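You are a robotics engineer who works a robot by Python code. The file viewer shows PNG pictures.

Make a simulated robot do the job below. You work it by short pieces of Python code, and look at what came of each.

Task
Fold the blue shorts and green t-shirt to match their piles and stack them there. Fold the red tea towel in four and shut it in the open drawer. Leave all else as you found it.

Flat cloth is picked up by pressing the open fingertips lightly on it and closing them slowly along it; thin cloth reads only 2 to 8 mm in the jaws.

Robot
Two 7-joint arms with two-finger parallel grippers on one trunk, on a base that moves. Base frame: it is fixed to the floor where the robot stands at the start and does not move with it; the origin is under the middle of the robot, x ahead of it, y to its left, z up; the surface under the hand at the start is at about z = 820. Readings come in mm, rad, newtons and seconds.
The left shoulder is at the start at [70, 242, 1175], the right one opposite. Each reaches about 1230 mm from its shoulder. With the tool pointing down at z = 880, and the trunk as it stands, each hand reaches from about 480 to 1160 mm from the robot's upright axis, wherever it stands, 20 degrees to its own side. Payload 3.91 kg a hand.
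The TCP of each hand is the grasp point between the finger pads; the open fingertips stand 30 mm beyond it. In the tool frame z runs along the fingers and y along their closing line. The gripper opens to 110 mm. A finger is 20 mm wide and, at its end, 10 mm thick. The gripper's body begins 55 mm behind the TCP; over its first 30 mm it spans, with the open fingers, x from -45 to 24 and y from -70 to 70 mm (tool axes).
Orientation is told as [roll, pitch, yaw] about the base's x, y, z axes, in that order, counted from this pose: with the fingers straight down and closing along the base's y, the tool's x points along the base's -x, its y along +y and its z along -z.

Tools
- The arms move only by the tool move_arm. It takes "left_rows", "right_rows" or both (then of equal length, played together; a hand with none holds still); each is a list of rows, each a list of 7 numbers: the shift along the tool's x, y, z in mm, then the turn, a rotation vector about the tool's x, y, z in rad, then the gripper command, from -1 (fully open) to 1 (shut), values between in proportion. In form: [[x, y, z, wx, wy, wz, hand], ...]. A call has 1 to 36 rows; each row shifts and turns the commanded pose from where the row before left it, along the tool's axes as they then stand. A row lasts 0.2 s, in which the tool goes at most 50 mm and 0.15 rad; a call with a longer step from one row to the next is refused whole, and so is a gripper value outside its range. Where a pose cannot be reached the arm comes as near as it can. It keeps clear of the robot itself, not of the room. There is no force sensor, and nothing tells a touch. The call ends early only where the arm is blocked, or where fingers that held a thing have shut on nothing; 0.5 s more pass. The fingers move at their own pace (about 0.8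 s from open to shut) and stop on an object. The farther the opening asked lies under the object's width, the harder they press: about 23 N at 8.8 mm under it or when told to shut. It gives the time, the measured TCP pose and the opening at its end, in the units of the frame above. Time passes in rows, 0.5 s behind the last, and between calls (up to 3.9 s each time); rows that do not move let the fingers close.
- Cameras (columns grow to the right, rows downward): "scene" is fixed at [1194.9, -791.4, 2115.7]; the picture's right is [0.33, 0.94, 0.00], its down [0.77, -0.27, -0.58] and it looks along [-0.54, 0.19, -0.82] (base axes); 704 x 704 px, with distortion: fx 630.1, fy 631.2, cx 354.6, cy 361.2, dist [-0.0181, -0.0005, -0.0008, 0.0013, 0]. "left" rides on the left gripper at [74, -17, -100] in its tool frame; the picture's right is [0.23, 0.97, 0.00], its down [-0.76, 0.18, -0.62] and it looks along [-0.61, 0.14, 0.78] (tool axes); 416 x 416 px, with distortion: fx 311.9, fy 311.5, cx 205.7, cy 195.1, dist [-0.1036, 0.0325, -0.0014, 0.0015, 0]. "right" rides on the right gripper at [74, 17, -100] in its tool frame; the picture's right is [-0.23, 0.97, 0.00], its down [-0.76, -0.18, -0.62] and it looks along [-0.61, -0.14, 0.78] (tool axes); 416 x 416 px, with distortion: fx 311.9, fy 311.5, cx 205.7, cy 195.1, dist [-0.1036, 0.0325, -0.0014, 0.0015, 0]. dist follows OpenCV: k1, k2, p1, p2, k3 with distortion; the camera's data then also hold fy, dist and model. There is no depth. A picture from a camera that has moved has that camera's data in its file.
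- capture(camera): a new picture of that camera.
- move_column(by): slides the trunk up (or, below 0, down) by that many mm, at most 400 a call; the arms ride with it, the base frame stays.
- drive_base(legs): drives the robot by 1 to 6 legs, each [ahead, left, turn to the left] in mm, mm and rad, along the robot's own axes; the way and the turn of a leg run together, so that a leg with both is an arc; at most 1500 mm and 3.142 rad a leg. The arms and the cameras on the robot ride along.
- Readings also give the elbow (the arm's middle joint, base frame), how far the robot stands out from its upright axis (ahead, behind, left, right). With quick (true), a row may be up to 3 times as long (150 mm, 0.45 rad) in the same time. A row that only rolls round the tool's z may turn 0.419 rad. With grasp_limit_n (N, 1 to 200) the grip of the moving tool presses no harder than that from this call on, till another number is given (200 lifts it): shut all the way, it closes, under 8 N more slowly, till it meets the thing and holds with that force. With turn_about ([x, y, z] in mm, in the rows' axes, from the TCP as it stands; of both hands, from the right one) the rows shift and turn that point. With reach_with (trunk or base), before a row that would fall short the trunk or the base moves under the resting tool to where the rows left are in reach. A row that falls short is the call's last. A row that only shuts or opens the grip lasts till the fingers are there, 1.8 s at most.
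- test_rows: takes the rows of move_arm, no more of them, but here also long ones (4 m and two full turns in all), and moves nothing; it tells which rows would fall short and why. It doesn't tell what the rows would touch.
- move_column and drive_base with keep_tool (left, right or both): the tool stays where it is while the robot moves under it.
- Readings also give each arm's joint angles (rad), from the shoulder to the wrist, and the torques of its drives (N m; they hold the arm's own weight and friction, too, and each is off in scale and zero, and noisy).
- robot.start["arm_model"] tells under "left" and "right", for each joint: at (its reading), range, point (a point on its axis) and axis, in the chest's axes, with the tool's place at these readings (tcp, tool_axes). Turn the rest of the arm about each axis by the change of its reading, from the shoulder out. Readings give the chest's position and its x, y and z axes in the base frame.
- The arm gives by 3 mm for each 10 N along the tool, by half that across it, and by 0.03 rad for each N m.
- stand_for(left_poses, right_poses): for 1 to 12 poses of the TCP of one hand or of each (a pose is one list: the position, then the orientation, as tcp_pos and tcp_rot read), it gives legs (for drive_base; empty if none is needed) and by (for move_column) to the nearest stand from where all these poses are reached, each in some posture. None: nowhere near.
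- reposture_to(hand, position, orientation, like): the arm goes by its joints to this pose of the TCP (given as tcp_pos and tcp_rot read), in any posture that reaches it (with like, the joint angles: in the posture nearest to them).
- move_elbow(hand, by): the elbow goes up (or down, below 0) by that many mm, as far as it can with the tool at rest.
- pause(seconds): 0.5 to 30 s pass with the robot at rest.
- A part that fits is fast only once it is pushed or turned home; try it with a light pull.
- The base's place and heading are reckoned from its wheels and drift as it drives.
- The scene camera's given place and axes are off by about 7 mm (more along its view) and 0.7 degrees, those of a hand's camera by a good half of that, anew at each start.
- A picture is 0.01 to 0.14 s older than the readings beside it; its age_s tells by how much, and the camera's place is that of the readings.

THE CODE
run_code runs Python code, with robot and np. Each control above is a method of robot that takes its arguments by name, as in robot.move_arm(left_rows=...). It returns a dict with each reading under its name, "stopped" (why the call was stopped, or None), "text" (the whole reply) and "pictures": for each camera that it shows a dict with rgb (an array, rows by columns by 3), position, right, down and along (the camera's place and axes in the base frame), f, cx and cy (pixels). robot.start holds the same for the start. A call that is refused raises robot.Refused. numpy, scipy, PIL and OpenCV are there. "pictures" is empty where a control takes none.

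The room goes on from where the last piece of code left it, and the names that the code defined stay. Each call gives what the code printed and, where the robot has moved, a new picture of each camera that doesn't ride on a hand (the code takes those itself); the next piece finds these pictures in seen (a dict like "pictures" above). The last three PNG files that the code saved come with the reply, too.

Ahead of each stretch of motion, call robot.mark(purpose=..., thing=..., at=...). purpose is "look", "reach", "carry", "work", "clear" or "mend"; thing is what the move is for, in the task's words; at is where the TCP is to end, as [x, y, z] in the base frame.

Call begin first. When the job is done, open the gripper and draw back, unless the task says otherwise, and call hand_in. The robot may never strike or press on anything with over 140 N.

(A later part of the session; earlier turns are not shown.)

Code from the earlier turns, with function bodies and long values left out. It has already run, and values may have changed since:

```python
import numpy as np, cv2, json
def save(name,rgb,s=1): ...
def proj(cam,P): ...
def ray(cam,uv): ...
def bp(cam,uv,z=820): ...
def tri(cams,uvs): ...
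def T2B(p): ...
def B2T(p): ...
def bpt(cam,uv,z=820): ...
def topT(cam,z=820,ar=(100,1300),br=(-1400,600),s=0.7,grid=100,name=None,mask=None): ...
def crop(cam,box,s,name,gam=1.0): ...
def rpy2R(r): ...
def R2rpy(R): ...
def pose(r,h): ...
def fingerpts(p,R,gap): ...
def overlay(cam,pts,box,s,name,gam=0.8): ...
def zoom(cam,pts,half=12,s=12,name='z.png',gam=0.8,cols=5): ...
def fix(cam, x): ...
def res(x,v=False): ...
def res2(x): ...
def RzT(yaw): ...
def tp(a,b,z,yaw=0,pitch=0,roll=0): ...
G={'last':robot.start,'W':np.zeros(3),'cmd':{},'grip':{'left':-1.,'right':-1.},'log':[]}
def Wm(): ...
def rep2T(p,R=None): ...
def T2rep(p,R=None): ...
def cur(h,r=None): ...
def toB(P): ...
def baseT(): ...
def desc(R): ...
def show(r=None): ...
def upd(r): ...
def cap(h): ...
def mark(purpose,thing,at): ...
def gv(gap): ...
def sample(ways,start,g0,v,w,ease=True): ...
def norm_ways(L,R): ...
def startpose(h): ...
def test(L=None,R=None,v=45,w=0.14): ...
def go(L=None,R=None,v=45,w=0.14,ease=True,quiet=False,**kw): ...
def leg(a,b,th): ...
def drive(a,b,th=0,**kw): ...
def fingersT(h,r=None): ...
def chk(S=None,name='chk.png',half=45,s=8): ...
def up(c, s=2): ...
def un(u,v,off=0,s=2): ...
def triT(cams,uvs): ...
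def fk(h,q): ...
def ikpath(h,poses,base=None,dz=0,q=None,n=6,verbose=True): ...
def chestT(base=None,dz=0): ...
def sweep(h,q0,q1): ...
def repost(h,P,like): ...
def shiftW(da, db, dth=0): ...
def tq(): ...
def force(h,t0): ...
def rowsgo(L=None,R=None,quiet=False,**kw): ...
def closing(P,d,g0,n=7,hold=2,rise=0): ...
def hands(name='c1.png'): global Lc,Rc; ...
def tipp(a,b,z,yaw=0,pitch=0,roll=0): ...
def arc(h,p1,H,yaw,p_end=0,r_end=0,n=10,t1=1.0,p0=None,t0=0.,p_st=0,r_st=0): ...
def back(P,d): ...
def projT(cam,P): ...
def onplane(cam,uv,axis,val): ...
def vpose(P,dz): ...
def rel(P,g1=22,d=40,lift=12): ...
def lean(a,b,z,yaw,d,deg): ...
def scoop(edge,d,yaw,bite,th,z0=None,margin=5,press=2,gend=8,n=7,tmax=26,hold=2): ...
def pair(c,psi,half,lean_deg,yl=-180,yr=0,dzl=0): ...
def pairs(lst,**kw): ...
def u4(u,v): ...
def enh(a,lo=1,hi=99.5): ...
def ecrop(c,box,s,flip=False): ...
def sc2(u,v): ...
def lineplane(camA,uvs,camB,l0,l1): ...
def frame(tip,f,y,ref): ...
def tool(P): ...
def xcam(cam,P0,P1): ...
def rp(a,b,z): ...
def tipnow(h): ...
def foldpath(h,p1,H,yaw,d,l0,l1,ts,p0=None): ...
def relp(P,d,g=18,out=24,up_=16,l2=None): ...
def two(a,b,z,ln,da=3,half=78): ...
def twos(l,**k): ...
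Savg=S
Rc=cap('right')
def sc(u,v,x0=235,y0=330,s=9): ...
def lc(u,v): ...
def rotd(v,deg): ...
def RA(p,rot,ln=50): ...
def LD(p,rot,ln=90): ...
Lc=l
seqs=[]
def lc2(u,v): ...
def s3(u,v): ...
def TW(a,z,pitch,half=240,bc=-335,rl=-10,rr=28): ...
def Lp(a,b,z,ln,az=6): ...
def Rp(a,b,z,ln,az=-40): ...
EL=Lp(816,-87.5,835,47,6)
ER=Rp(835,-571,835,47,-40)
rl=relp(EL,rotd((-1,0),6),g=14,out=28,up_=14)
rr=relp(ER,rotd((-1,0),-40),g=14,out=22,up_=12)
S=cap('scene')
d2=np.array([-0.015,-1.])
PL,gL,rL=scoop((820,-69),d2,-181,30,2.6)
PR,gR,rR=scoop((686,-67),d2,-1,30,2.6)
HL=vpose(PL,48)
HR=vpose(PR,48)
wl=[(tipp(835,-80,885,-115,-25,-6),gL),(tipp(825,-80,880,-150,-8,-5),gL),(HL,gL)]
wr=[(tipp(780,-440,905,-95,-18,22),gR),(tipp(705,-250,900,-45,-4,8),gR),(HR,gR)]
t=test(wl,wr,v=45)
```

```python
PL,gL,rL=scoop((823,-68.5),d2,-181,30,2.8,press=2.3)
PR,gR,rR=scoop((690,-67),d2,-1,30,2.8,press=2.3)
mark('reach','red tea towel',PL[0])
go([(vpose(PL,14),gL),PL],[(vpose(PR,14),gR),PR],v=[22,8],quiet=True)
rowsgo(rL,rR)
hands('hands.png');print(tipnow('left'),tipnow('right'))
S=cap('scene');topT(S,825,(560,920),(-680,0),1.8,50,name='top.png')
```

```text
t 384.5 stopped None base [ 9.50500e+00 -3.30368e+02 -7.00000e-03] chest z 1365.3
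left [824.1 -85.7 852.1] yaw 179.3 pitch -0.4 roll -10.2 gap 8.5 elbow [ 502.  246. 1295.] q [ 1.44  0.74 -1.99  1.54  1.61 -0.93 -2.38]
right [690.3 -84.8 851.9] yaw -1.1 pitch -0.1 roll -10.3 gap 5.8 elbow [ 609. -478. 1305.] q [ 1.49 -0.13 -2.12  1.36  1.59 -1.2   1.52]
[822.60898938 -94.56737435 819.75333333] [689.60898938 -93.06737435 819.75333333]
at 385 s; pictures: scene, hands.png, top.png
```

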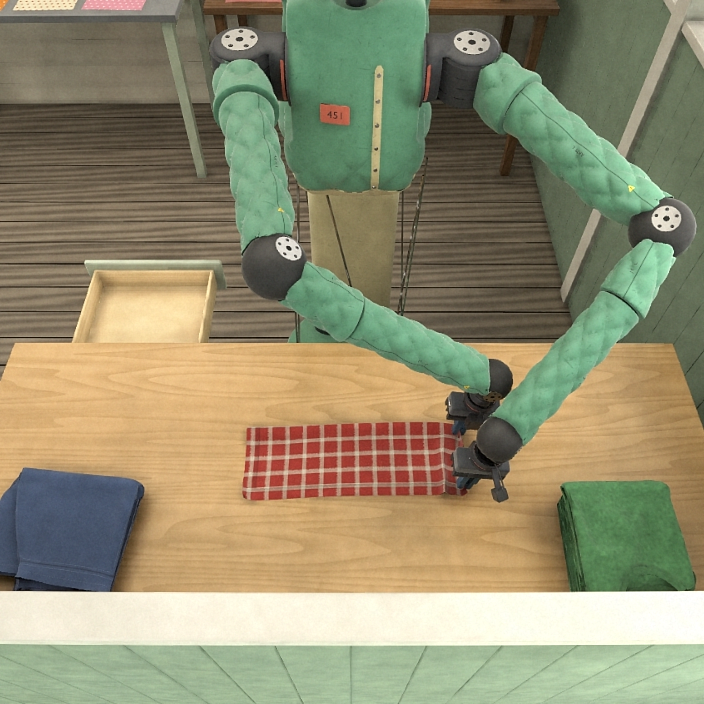

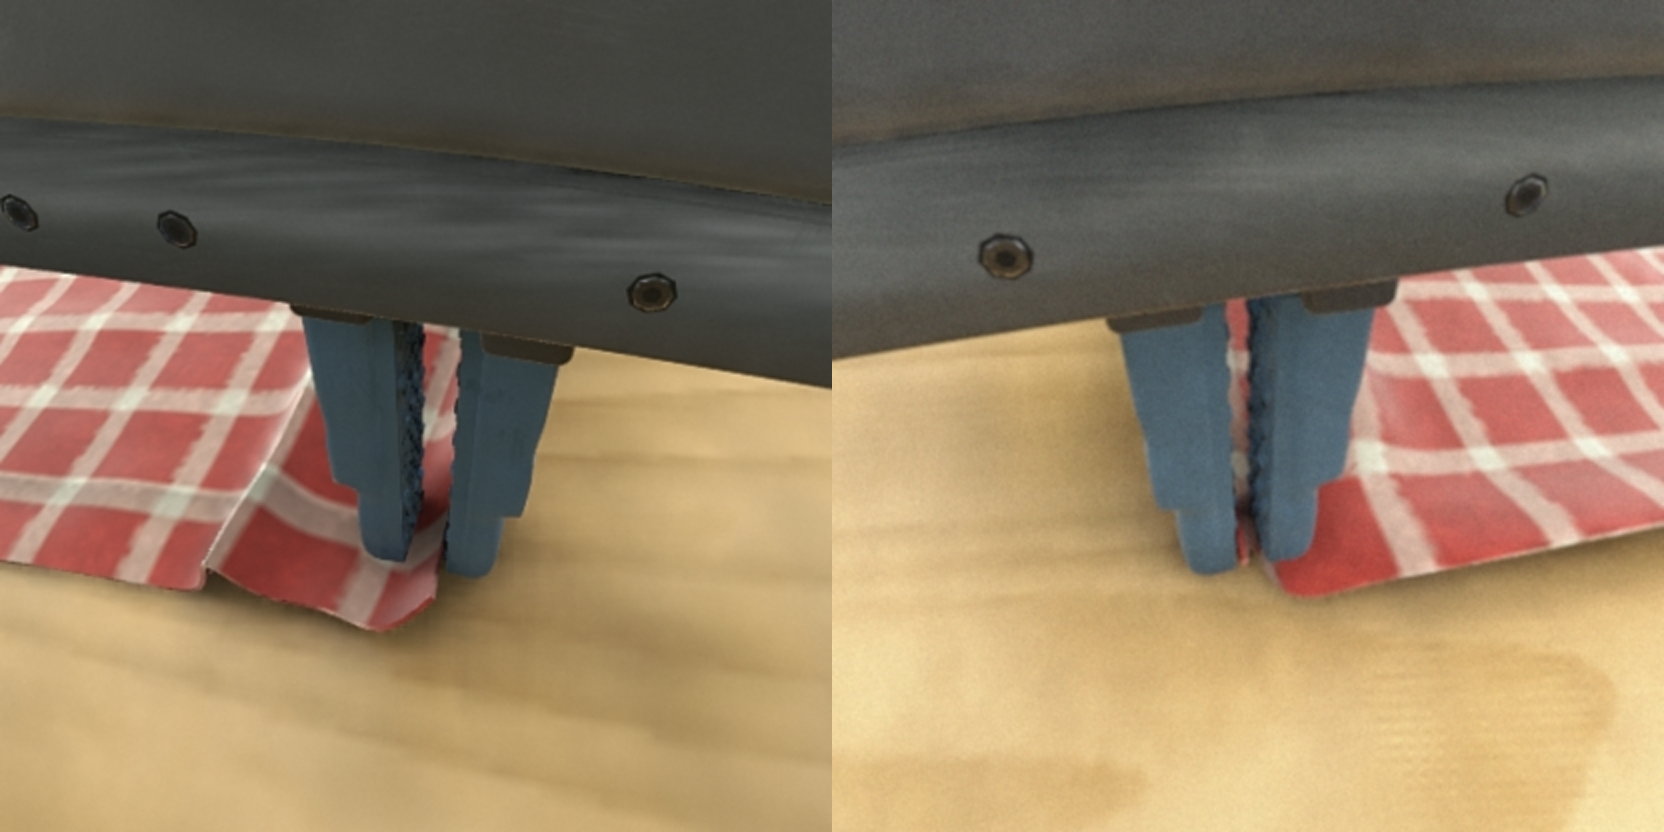

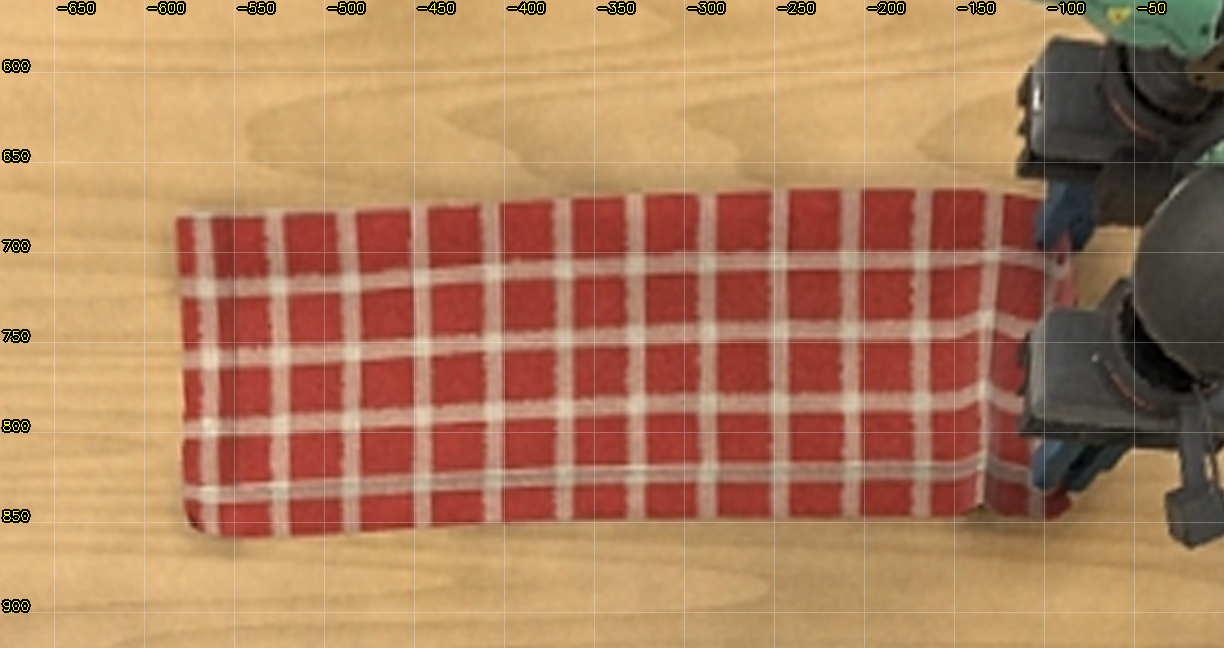

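```python
hands('hands.png')
a=cv2.resize(up(Lc)[440:680,280:560],None,fx=3,fy=3,interpolation=cv2.INTER_CUBIC)
b=cv2.resize(up(Rc)[440:680,280:560],None,fx=3,fy=3,interpolation=cv2.INTER_CUBIC)
save('hands.png',np.hstack([a,b]))
```

```text
at 385 s; pictures: hands.png
```

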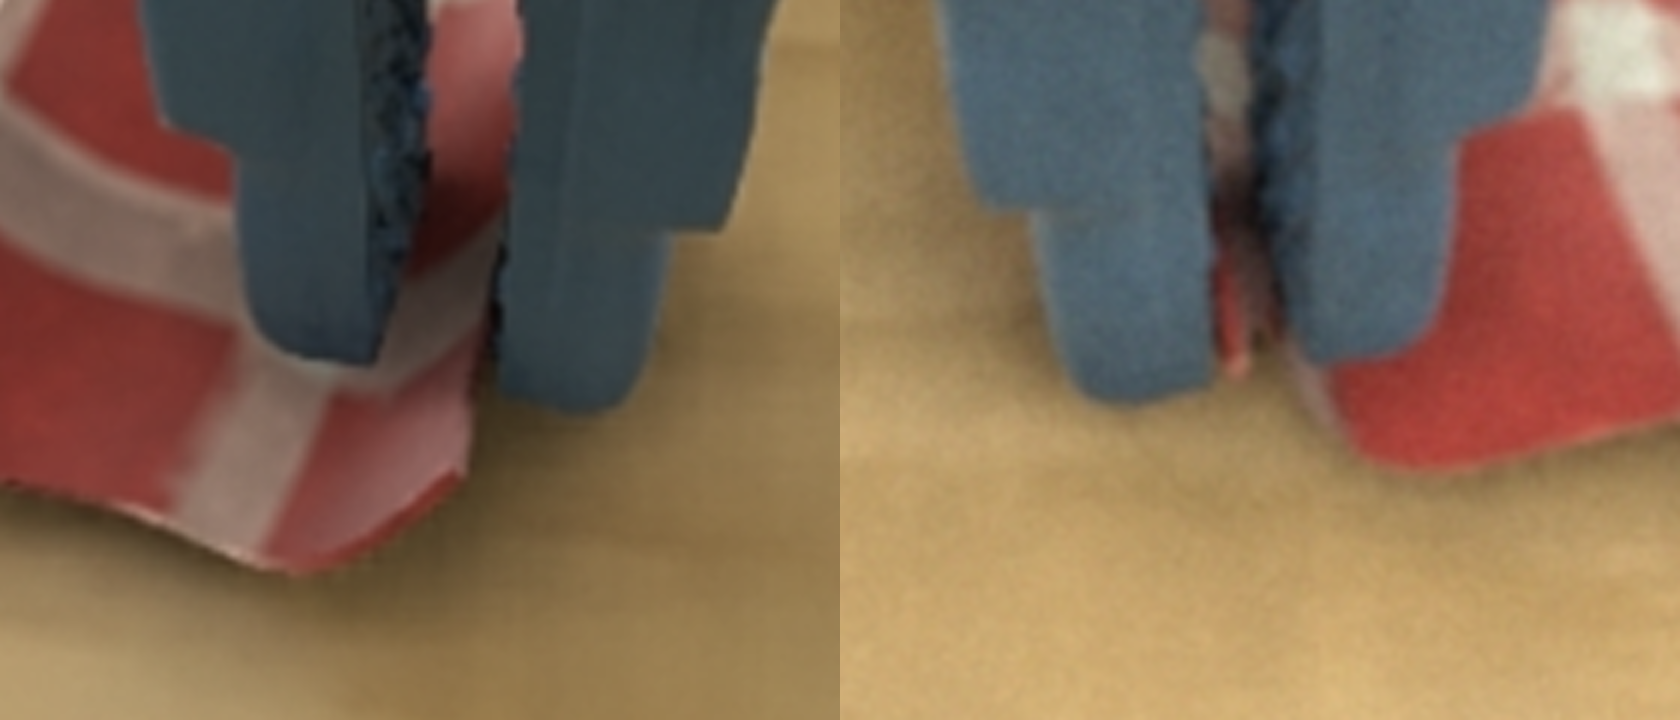

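```python
wl=[lean(823,-94,825,-181,-d2,-8),lean(823,-104,846,-181,-d2,-4)]
wr=[lean(690,-92.5,825,-1,-d2,-8),lean(690,-102,846,-1,-d2,-4)]
mark('work','red tea towel',wl[-1][0])
go(wl,wr,v=[3,12])
hands('hands.png')
```

```text
t 386.9 stopped None base [ 9.50500e+00 -3.30368e+02 -7.00000e-03] chest z 1363.6
left [ 824.1 -100.4  874.1] yaw 179.0 pitch -0.1 roll -3.9 gap 2.5 elbow [ 518.  230. 1319.] q [ 1.51  0.7  -2.04  1.58  1.54 -1.   -2.26]
right [ 689.9 -100.2  874.8] yaw -1.1 pitch -0.2 roll -4.0 gap 3.0 elbow [ 616. -520. 1323.] q [ 1.53 -0.05 -2.1   1.46  1.57 -1.11  1.54]
 err left [ 1.   1.5 -1.8]
 err right [-0.1 -0.3 -1.1]
at 387 s; pictures: scene, hands.png
```

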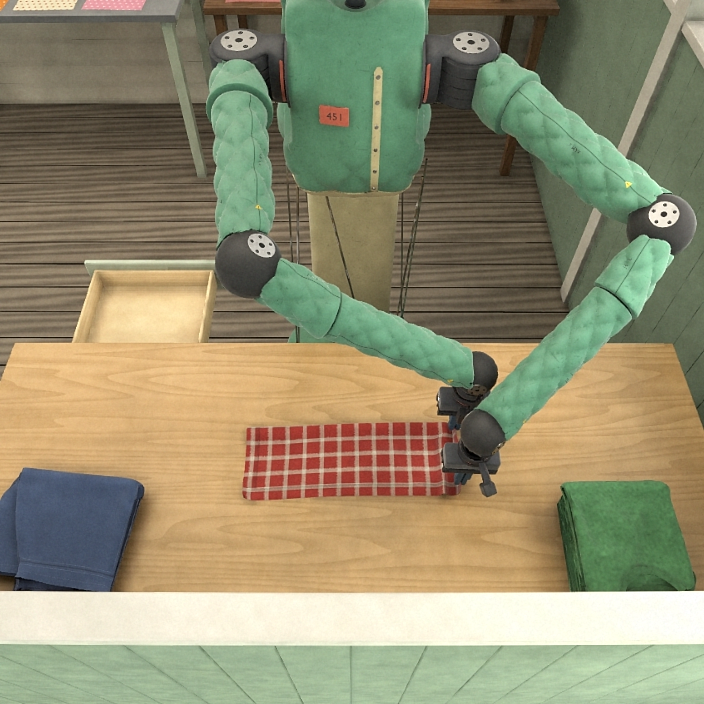

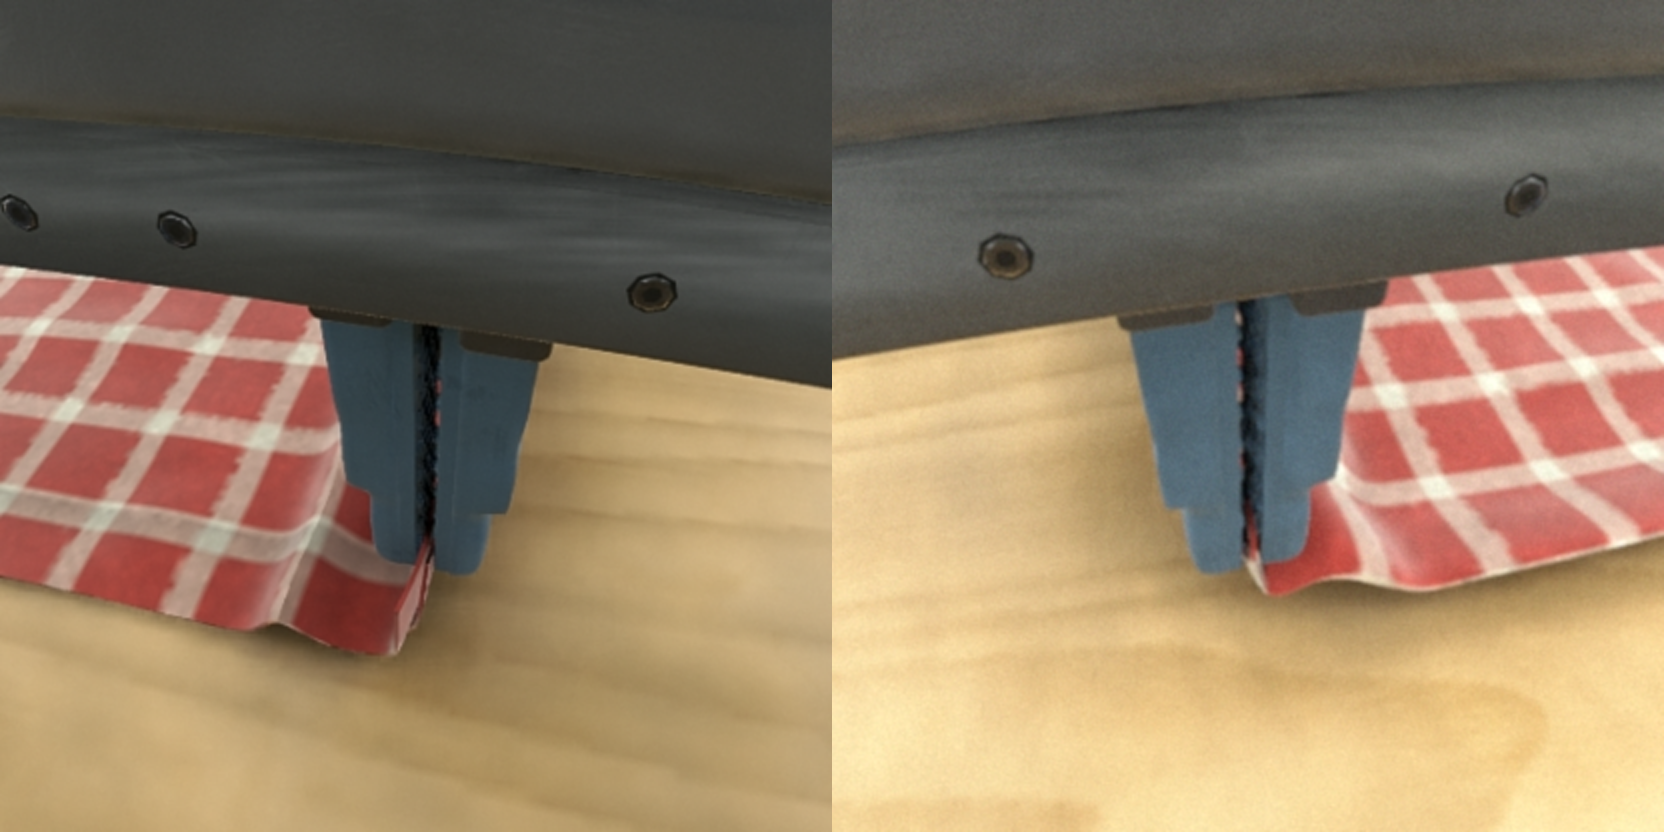

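```python
path=[(0,-150,905,2),(2,-235,965,11),(5,-330,992,21),(8,-425,966,31),(10,-498,901,40),(11,-542,858,45)]
wl=[lean(823+da,b-1,z,-181+2*da/11,-d2,l) for da,b,z,l in path]
wr=[lean(690+da,b-1.5*da/11,z,-1+2*da/11,-d2,l) for da,b,z,l in path]
t=test(wl,wr,v=28);print(t[:500])
if 'short' not in t:
    mark('work','red tea towel',wl[-1][0])
    go(wl,wr,v=28)
    S=cap('scene');topT(S,825,(600,920),(-680,-250),2.5,50,name='top.png');hands('hands.png')
    a=topT(Lc,823,(760,900),(-620,-300),3,20)
    b=topT(Rc,823,(640,780),(-620,-300),3,20)
    save('e.png',np.vstack([b,a]))
```

```text
22 rows: every row is in reach
every row is in reach
t 393.7 stopped None base [ 9.50500e+00 -3.30368e+02 -7.00000e-03] chest z 1364.3
left [ 834.8 -564.9  877.5] yaw -178.6 pitch 0.7 roll 44.9 gap 2.5 elbow [ 545. -312. 1191.] q [ 1.23 -0.35 -1.82  0.61  1.07 -1.9  -2.09]
right [ 701.4 -565.9  878. ] yaw 1.2 pitch 0.6 roll 45.0 gap 2.2 elbow [  376. -1012.  1250.] q [ 1.23  1.   -1.8   1.79  2.08 -0.63  0.29]
 err left [ 1.1 -0.7 -1.7]
 err right [ 0.7 -1.1 -1.2]
at 394 s; pictures: scene, top.png, hands.png, e.png
```

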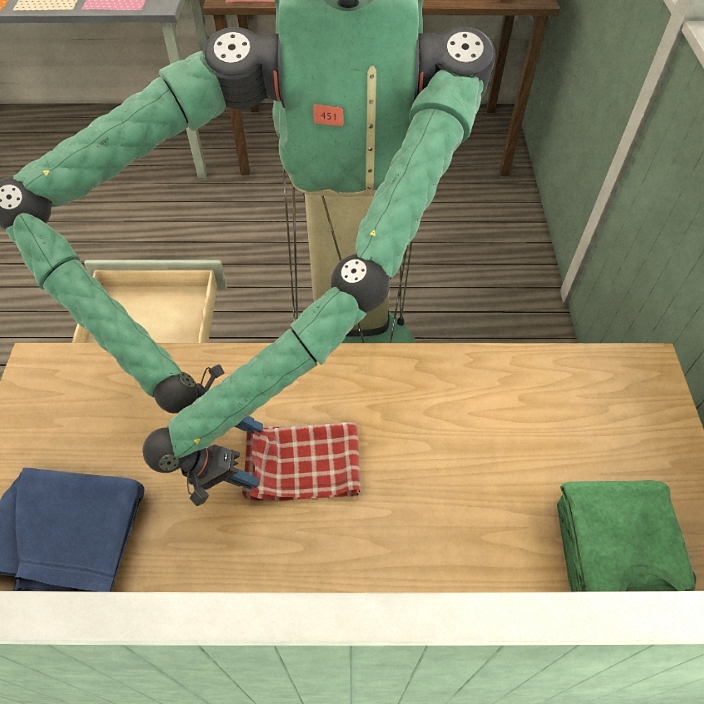

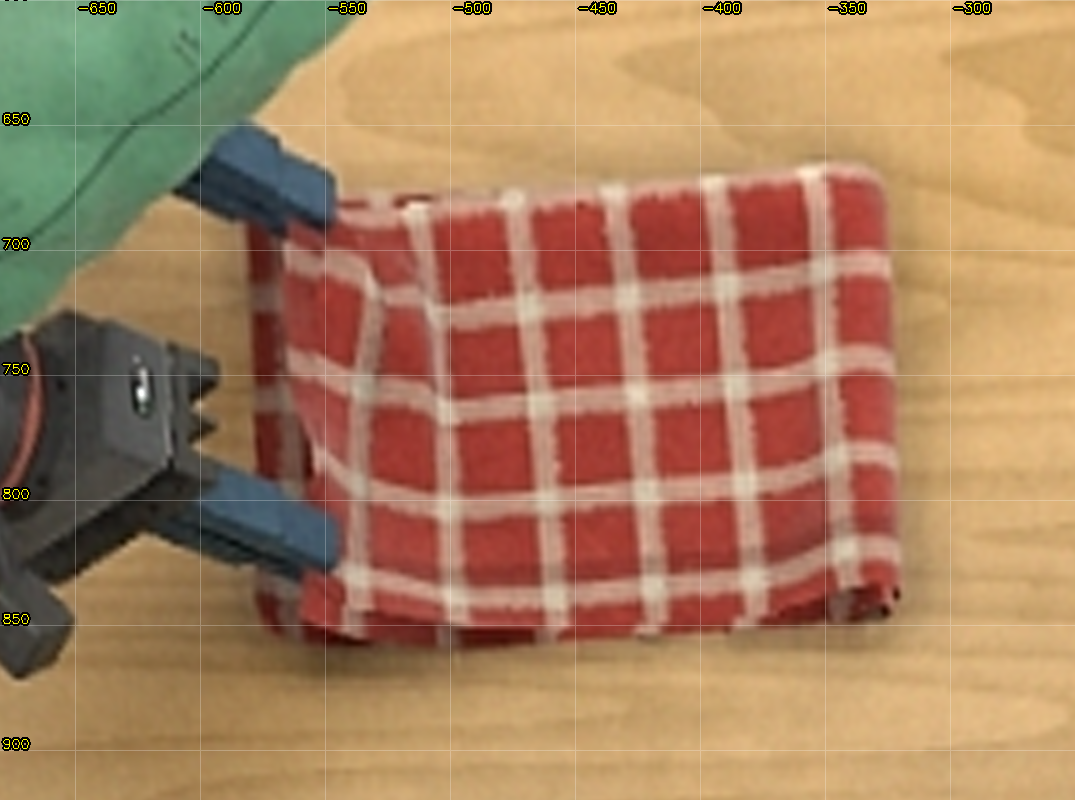

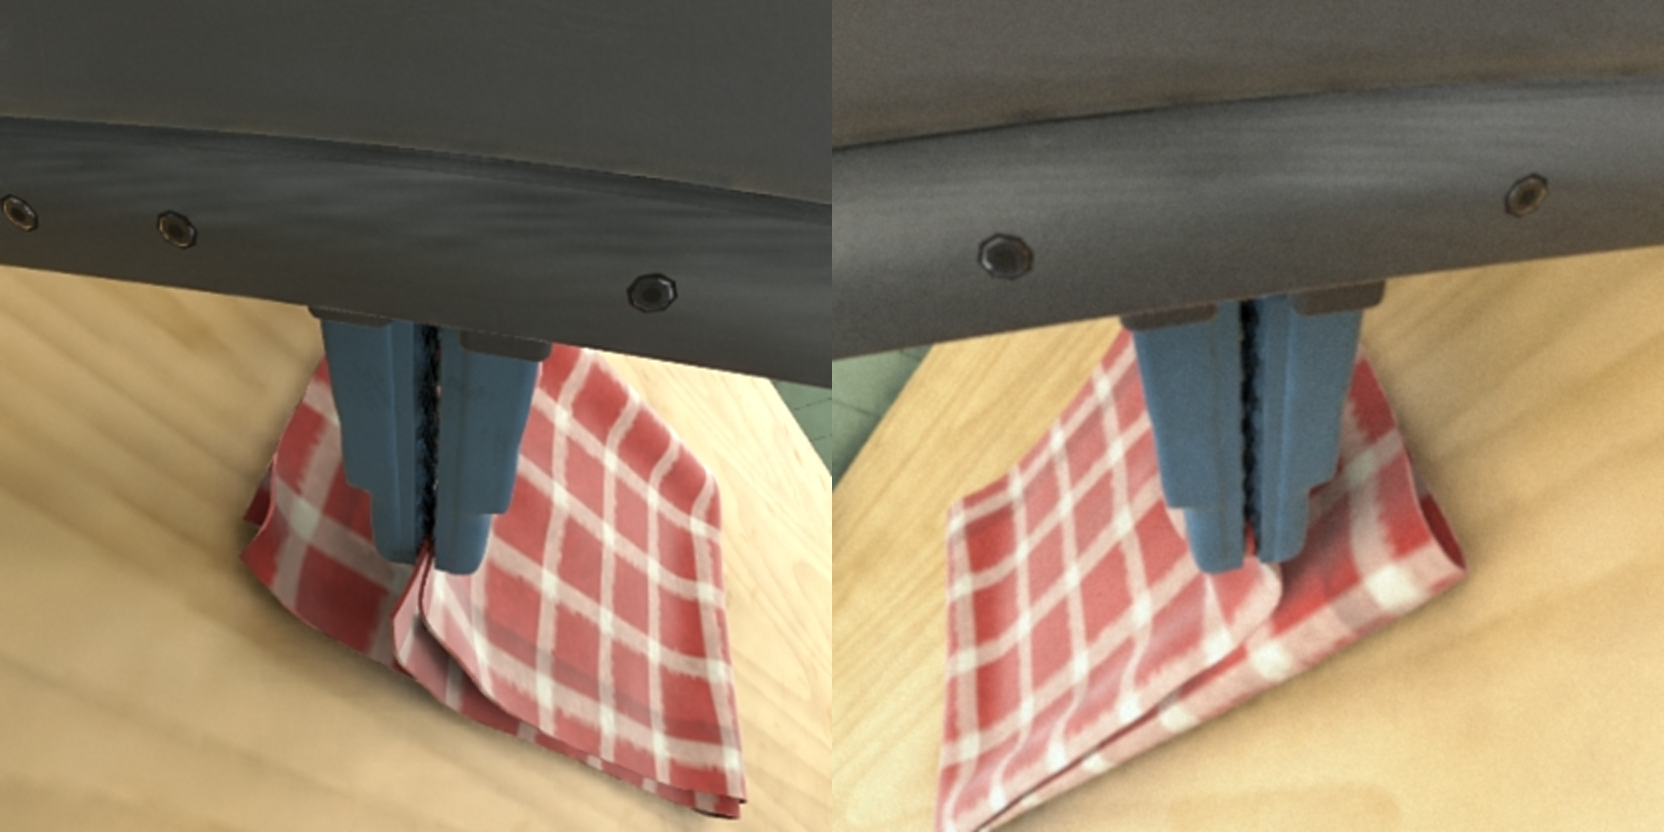

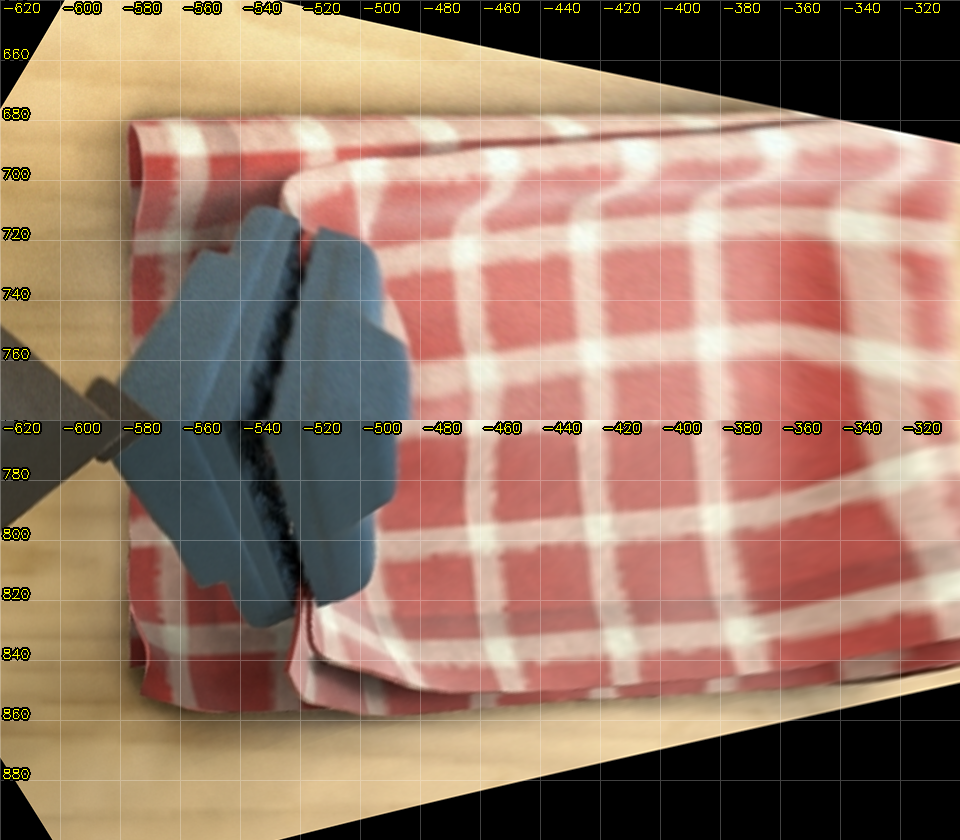

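```python
EL=lean(832,-561,837,-179,-d2,46);ER=lean(699,-562,839,1,-d2,46)
go([lean(833,-555,847,-179,-d2,46),EL],[lean(700,-556,848,1,-d2,46),ER],v=10,quiet=True)
rl=relp(EL,-d2,g=14,out=18,up_=12);rr=relp(ER,-d2,g=14,out=18,up_=12)
rl.append(((rl[-1][0][0]+[0,0,40],rl[-1][0][1]),rl[-1][1]));rr.append(((rr[-1][0][0]+[0,0,40],rr[-1][0][1]),rr[-1][1]))
t=test(rl,rr,v=[1,12,25]);print(t[:300])
mark('clear','red tea towel',rr[-1][0][0])
go(rl,rr,v=[1,12,25])
S=cap('scene');topT(S,826,(600,920),(-680,-250),2.5,50,name='top.png');hands('hands.png')
```

```text
28 rows: left hand would fall short: row 25, 26 (row 25: joint 2 at its end (1 is at the shoulder); short by 9.0 mm and 0.0 rad; the last pose is in reach with the trunk moved by -100.0 mm; with reach_with the robot looks for a place from which the rows are in reach)
left hand would fall short: row 25, 26 (row 25: joint 2 at its end (1 is at the shoulder); short by 9.0 mm and 0.0 rad; the last pose is in reach with the trunk moved by -100.0 mm; with reach_with the robot looks for a place from which the rows are in reach)
t 400.2 stopped None base [ 9.50500e+00 -3.30368e+02 -7.00000e-03] chest z 1363.7
left [ 826.7 -572.3  863.8] yaw -178.5 pitch 1.2 roll 45.3 gap 16.5 elbow [ 529. -317. 1156.] q [ 1.14 -0.36 -1.63  0.59  0.81 -1.95 -2.14]
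right [ 700.1 -585.9  873. ] yaw 1.3 pitch 0.7 roll 46.2 gap 16.5 elbow [  362. -1020.  1243.] q [ 1.2   1.02 -1.76  1.77  2.13 -0.66  0.22]
 err left [ -4.7  28.3 -46. ]
 err right [  1.7  15.6 -38.8]
at 400 s; pictures: scene, top.png, hands.png
```

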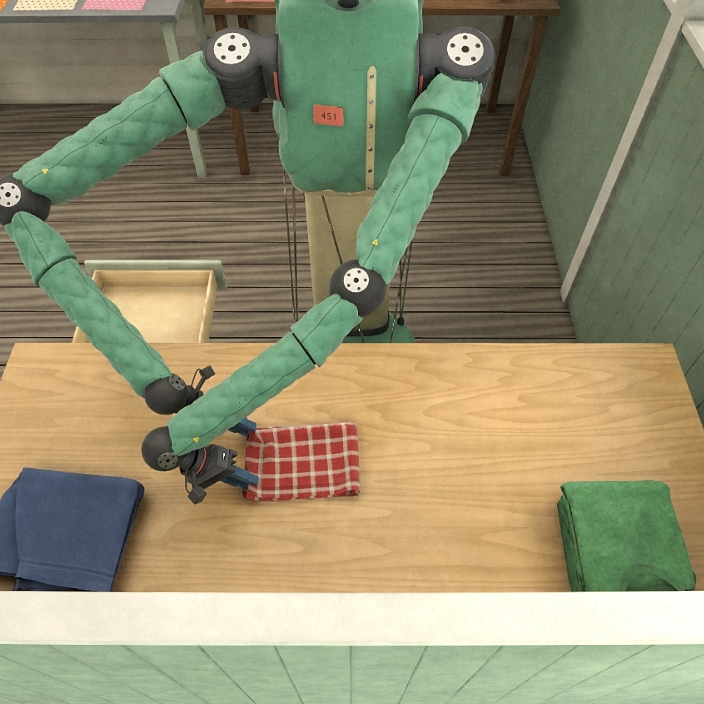

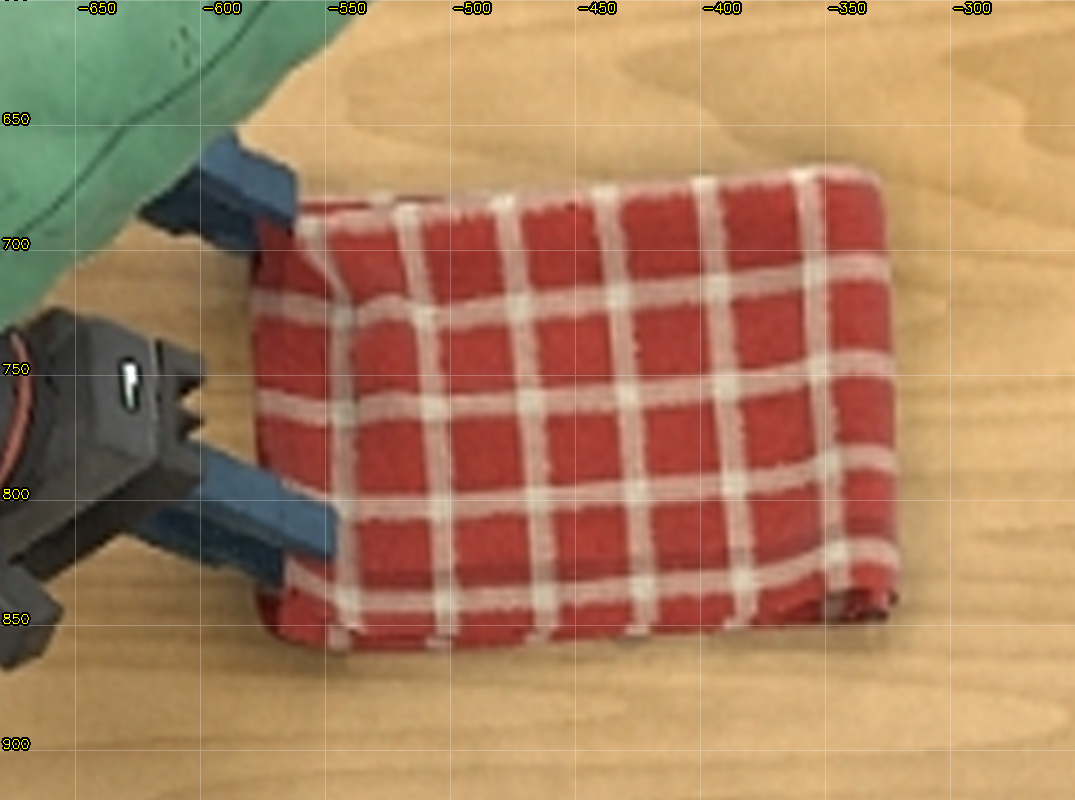

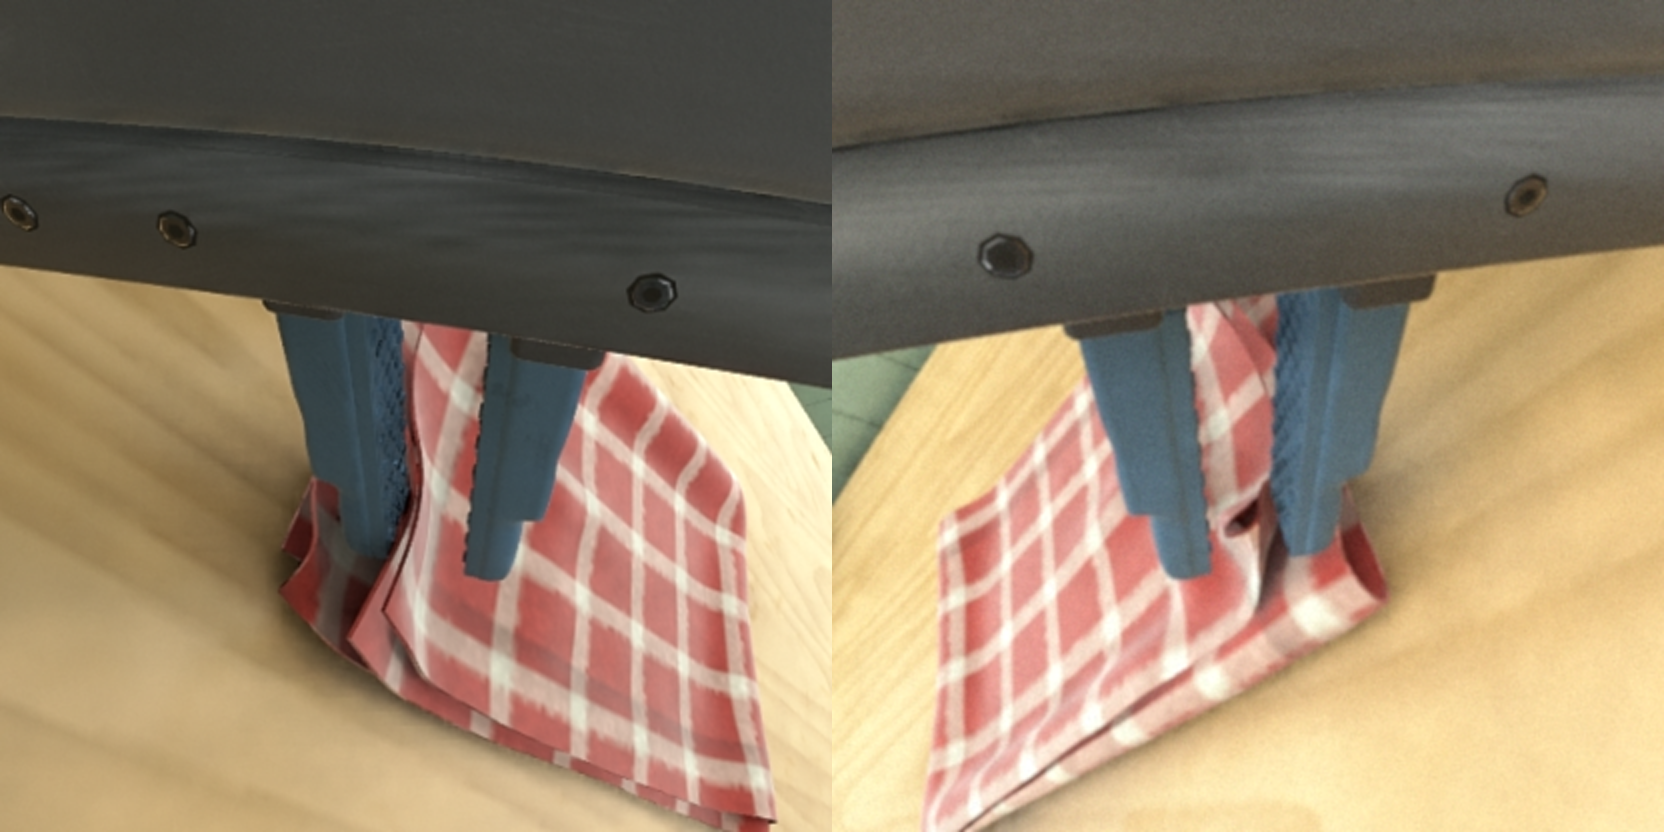

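```python
G['cmd']={}
def dp(u,v): return sc(u,v,60,240,6)
pts={'panelTL':(148,124),'panelTR':(962,124),'panelBR':(1000,288),'boxTL':(210,182),'boxTR':(920,182),'boxInTL':(228,192),'boxInTR':(902,192),'floorL':(262,275),'floorR':(880,272),'sideLend':(75,617),'sideRend':(845,617),'floorLend':(165,617),'boxBR':(945,290)}
for zt in (760,775,790):
    P=onplane(Savg,[dp(*pts['panelTL']),dp(*pts['panelTR'])],2,zt);a0=P[:,0].mean();print('top',zt,P.tolist())
    print('  panelBR',onplane(Savg,[dp(*pts['panelBR'])],0,a0+18))
    for k in ('boxTL','boxTR'):print('  ',k,onplane(Savg,[dp(*pts[k])],0,a0+18))
    for k in ('boxInTL','boxInTR','floorL','floorR'):print('  ',k,onplane(Savg,[dp(*pts[k])],0,a0+30))
l,s=seqs[0]
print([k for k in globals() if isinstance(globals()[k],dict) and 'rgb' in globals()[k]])
```

```text
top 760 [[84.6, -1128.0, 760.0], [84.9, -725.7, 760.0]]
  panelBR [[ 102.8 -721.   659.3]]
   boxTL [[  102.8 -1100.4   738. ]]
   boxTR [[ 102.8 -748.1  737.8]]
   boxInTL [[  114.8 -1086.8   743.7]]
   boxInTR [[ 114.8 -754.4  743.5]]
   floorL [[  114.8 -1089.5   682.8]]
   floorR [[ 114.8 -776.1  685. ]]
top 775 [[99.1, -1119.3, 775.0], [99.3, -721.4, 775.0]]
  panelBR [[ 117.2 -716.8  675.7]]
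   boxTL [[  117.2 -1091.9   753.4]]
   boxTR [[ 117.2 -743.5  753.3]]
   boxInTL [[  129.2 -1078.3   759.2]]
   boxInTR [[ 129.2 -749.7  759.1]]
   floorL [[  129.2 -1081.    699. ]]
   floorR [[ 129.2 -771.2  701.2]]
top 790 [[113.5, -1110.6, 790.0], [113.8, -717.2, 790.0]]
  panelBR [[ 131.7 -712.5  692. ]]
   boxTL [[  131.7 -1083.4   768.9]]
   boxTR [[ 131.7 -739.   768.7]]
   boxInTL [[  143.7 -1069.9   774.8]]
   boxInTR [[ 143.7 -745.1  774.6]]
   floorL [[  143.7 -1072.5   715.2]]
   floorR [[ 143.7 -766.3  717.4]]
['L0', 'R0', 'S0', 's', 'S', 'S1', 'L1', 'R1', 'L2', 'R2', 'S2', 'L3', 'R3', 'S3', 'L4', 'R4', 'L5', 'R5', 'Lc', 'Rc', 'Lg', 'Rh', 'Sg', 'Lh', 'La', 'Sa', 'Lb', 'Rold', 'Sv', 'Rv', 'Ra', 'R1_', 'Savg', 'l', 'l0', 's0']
at 400 s; pictures: none, as the robot has not moved
```

```python
print(tipnow('left'),tipnow('right'))
d3=np.array([0.999,0.047])
PL,gL,rL=scoop((671,-350),d3,-87.3,36,3.0,press=2.4,gend=9,margin=8)
PR,gR,rR=scoop((681,-553),d3,92.7,36,3.0,press=2.4,gend=9,margin=8)
HL=vpose(PL,50);HR=vpose(PR,50)
wl=[(lean(827,-574,849,-179,-d2,39),gv(17)),(lean(827,-577,880,-175,-d2,31),gv(22)),(tipp(800,-440,895,-140,0,12),gL),(HL,gL)]
wr=[(lean(699,-580,858,1,-d2,43),gv(17)),(lean(692,-584,885,5,-d2,36),gv(22)),(tipp(680,-572,888,42,2,19),gR),(HR,gR)]
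t=test(wl,wr,v=[10,20,45,45]);print(t[:600])
if 'short' not in t:
    mark('reach','red tea towel',HL[0])
    go(wl,wr,v=[10,20,45,45])
    hands('hands.png')
    a=topT(Lc,826,(640,780),(-430,-290),4,20)
    b=topT(Rc,826,(640,780),(-610,-470),4,20)
    save('e.png',np.hstack([b,a]))
    S=cap('scene');topT(S,828,(600,920),(-680,-250),2.5,50,name='top.png')
```

```text
[ 827.30908649 -550.9554556   842.71744634] [ 700.47608305 -564.2795257   852.23428022]
17 rows: left hand would fall short: row 2 (row 2: joint 2 at its end (1 is at the shoulder); short by 13.0 mm and 0.052 rad; another posture of the arm reaches the last pose; with reach_with the robot looks for a place from which the rows are in reach)
left hand would fall short: row 2 (row 2: joint 2 at its end (1 is at the shoulder); short by 13.0 mm and 0.052 rad; another posture of the arm reaches the last pose; with reach_with the robot looks for a place from which the rows are in reach)
at 400 s; pictures: scene
```

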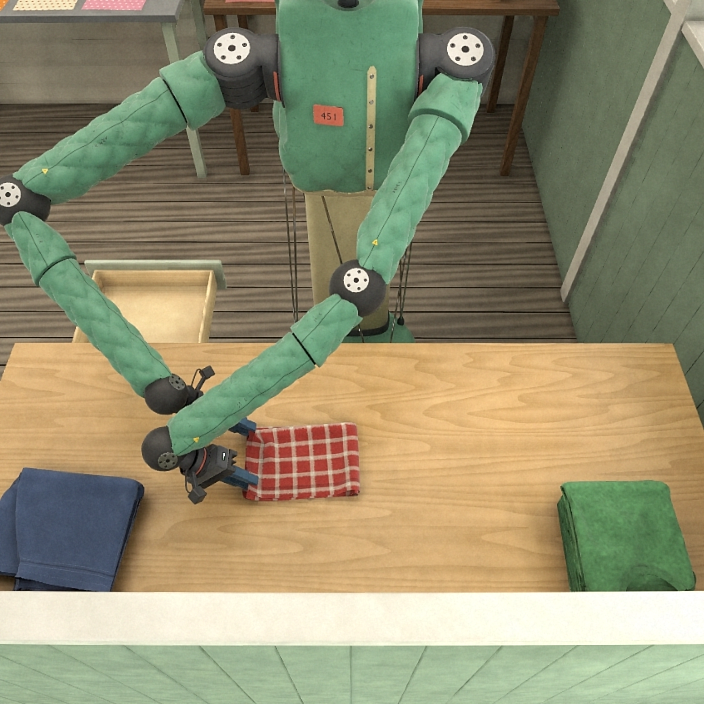

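```python
ok=False
for v1 in [((826,-558,847,38),(826,-574,856,29),(824,-575,885,24)),((825,-554,847,36),(824,-570,857,25),(822,-572,885,20)),((822,-552,848,34),(820,-566,860,22),(818,-568,885,18))]:
    wl=[(lean(a,b,z,-179,-d2,l),gv(17)) for a,b,z,l in v1]+[(tipp(795,-440,895,-140,0,10),gL),(HL,gL)]
    wr=[(lean(697,-574,856,1,-d2,42),gv(17)),(lean(692,-584,868,1,-d2,37),gv(17)),(lean(686,-586,888,6,-d2,32),gv(22)),(tipp(676,-572,888,42,2,17),gR),(HR,gR)]
    t=test(wl,wr,v=[10,12,20,45,45]);print(t[:300])
    if 'short' not in t: ok=True;break
if ok:
    mark('reach','red tea towel',HL[0])
    go(wl,wr,v=[10,12,20,45,45])
    hands('hands.png')
    a=topT(Lc,826,(640,780),(-430,-290),4,20)
    b=topT(Rc,826,(640,780),(-610,-470),4,20)
    save('e.png',np.hstack([b,a]))
    S=cap('scene');topT(S,828,(600,920),(-680,-250),2.5,50,name='top.png')
```

```text
17 rows: every row is in reach
every row is in reach
t 404.8 stopped None base [ 9.50500e+00 -3.30368e+02 -7.00000e-03] chest z 1365.5
left [ 683.6 -346.6  897.8] yaw -87.4 pitch 3.6 roll 0.0 gap 43.5 elbow [434.  90. 995.] q [ 0.72  0.4  -1.06  1.84  0.77 -1.79 -0.4 ]
right [ 693.2 -551.8  899.9] yaw 92.8 pitch 3.3 roll 0.3 gap 44.2 elbow [ 478. -940. 1344.] q [ 1.56  0.79 -2.11  1.93  1.28 -1.04 -0.39]
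 err left [ 0.3  2.8 -1.5]
 err right [-0.1  0.6  0.6]
at 405 s; pictures: scene, hands.png, e.png, top.png
```

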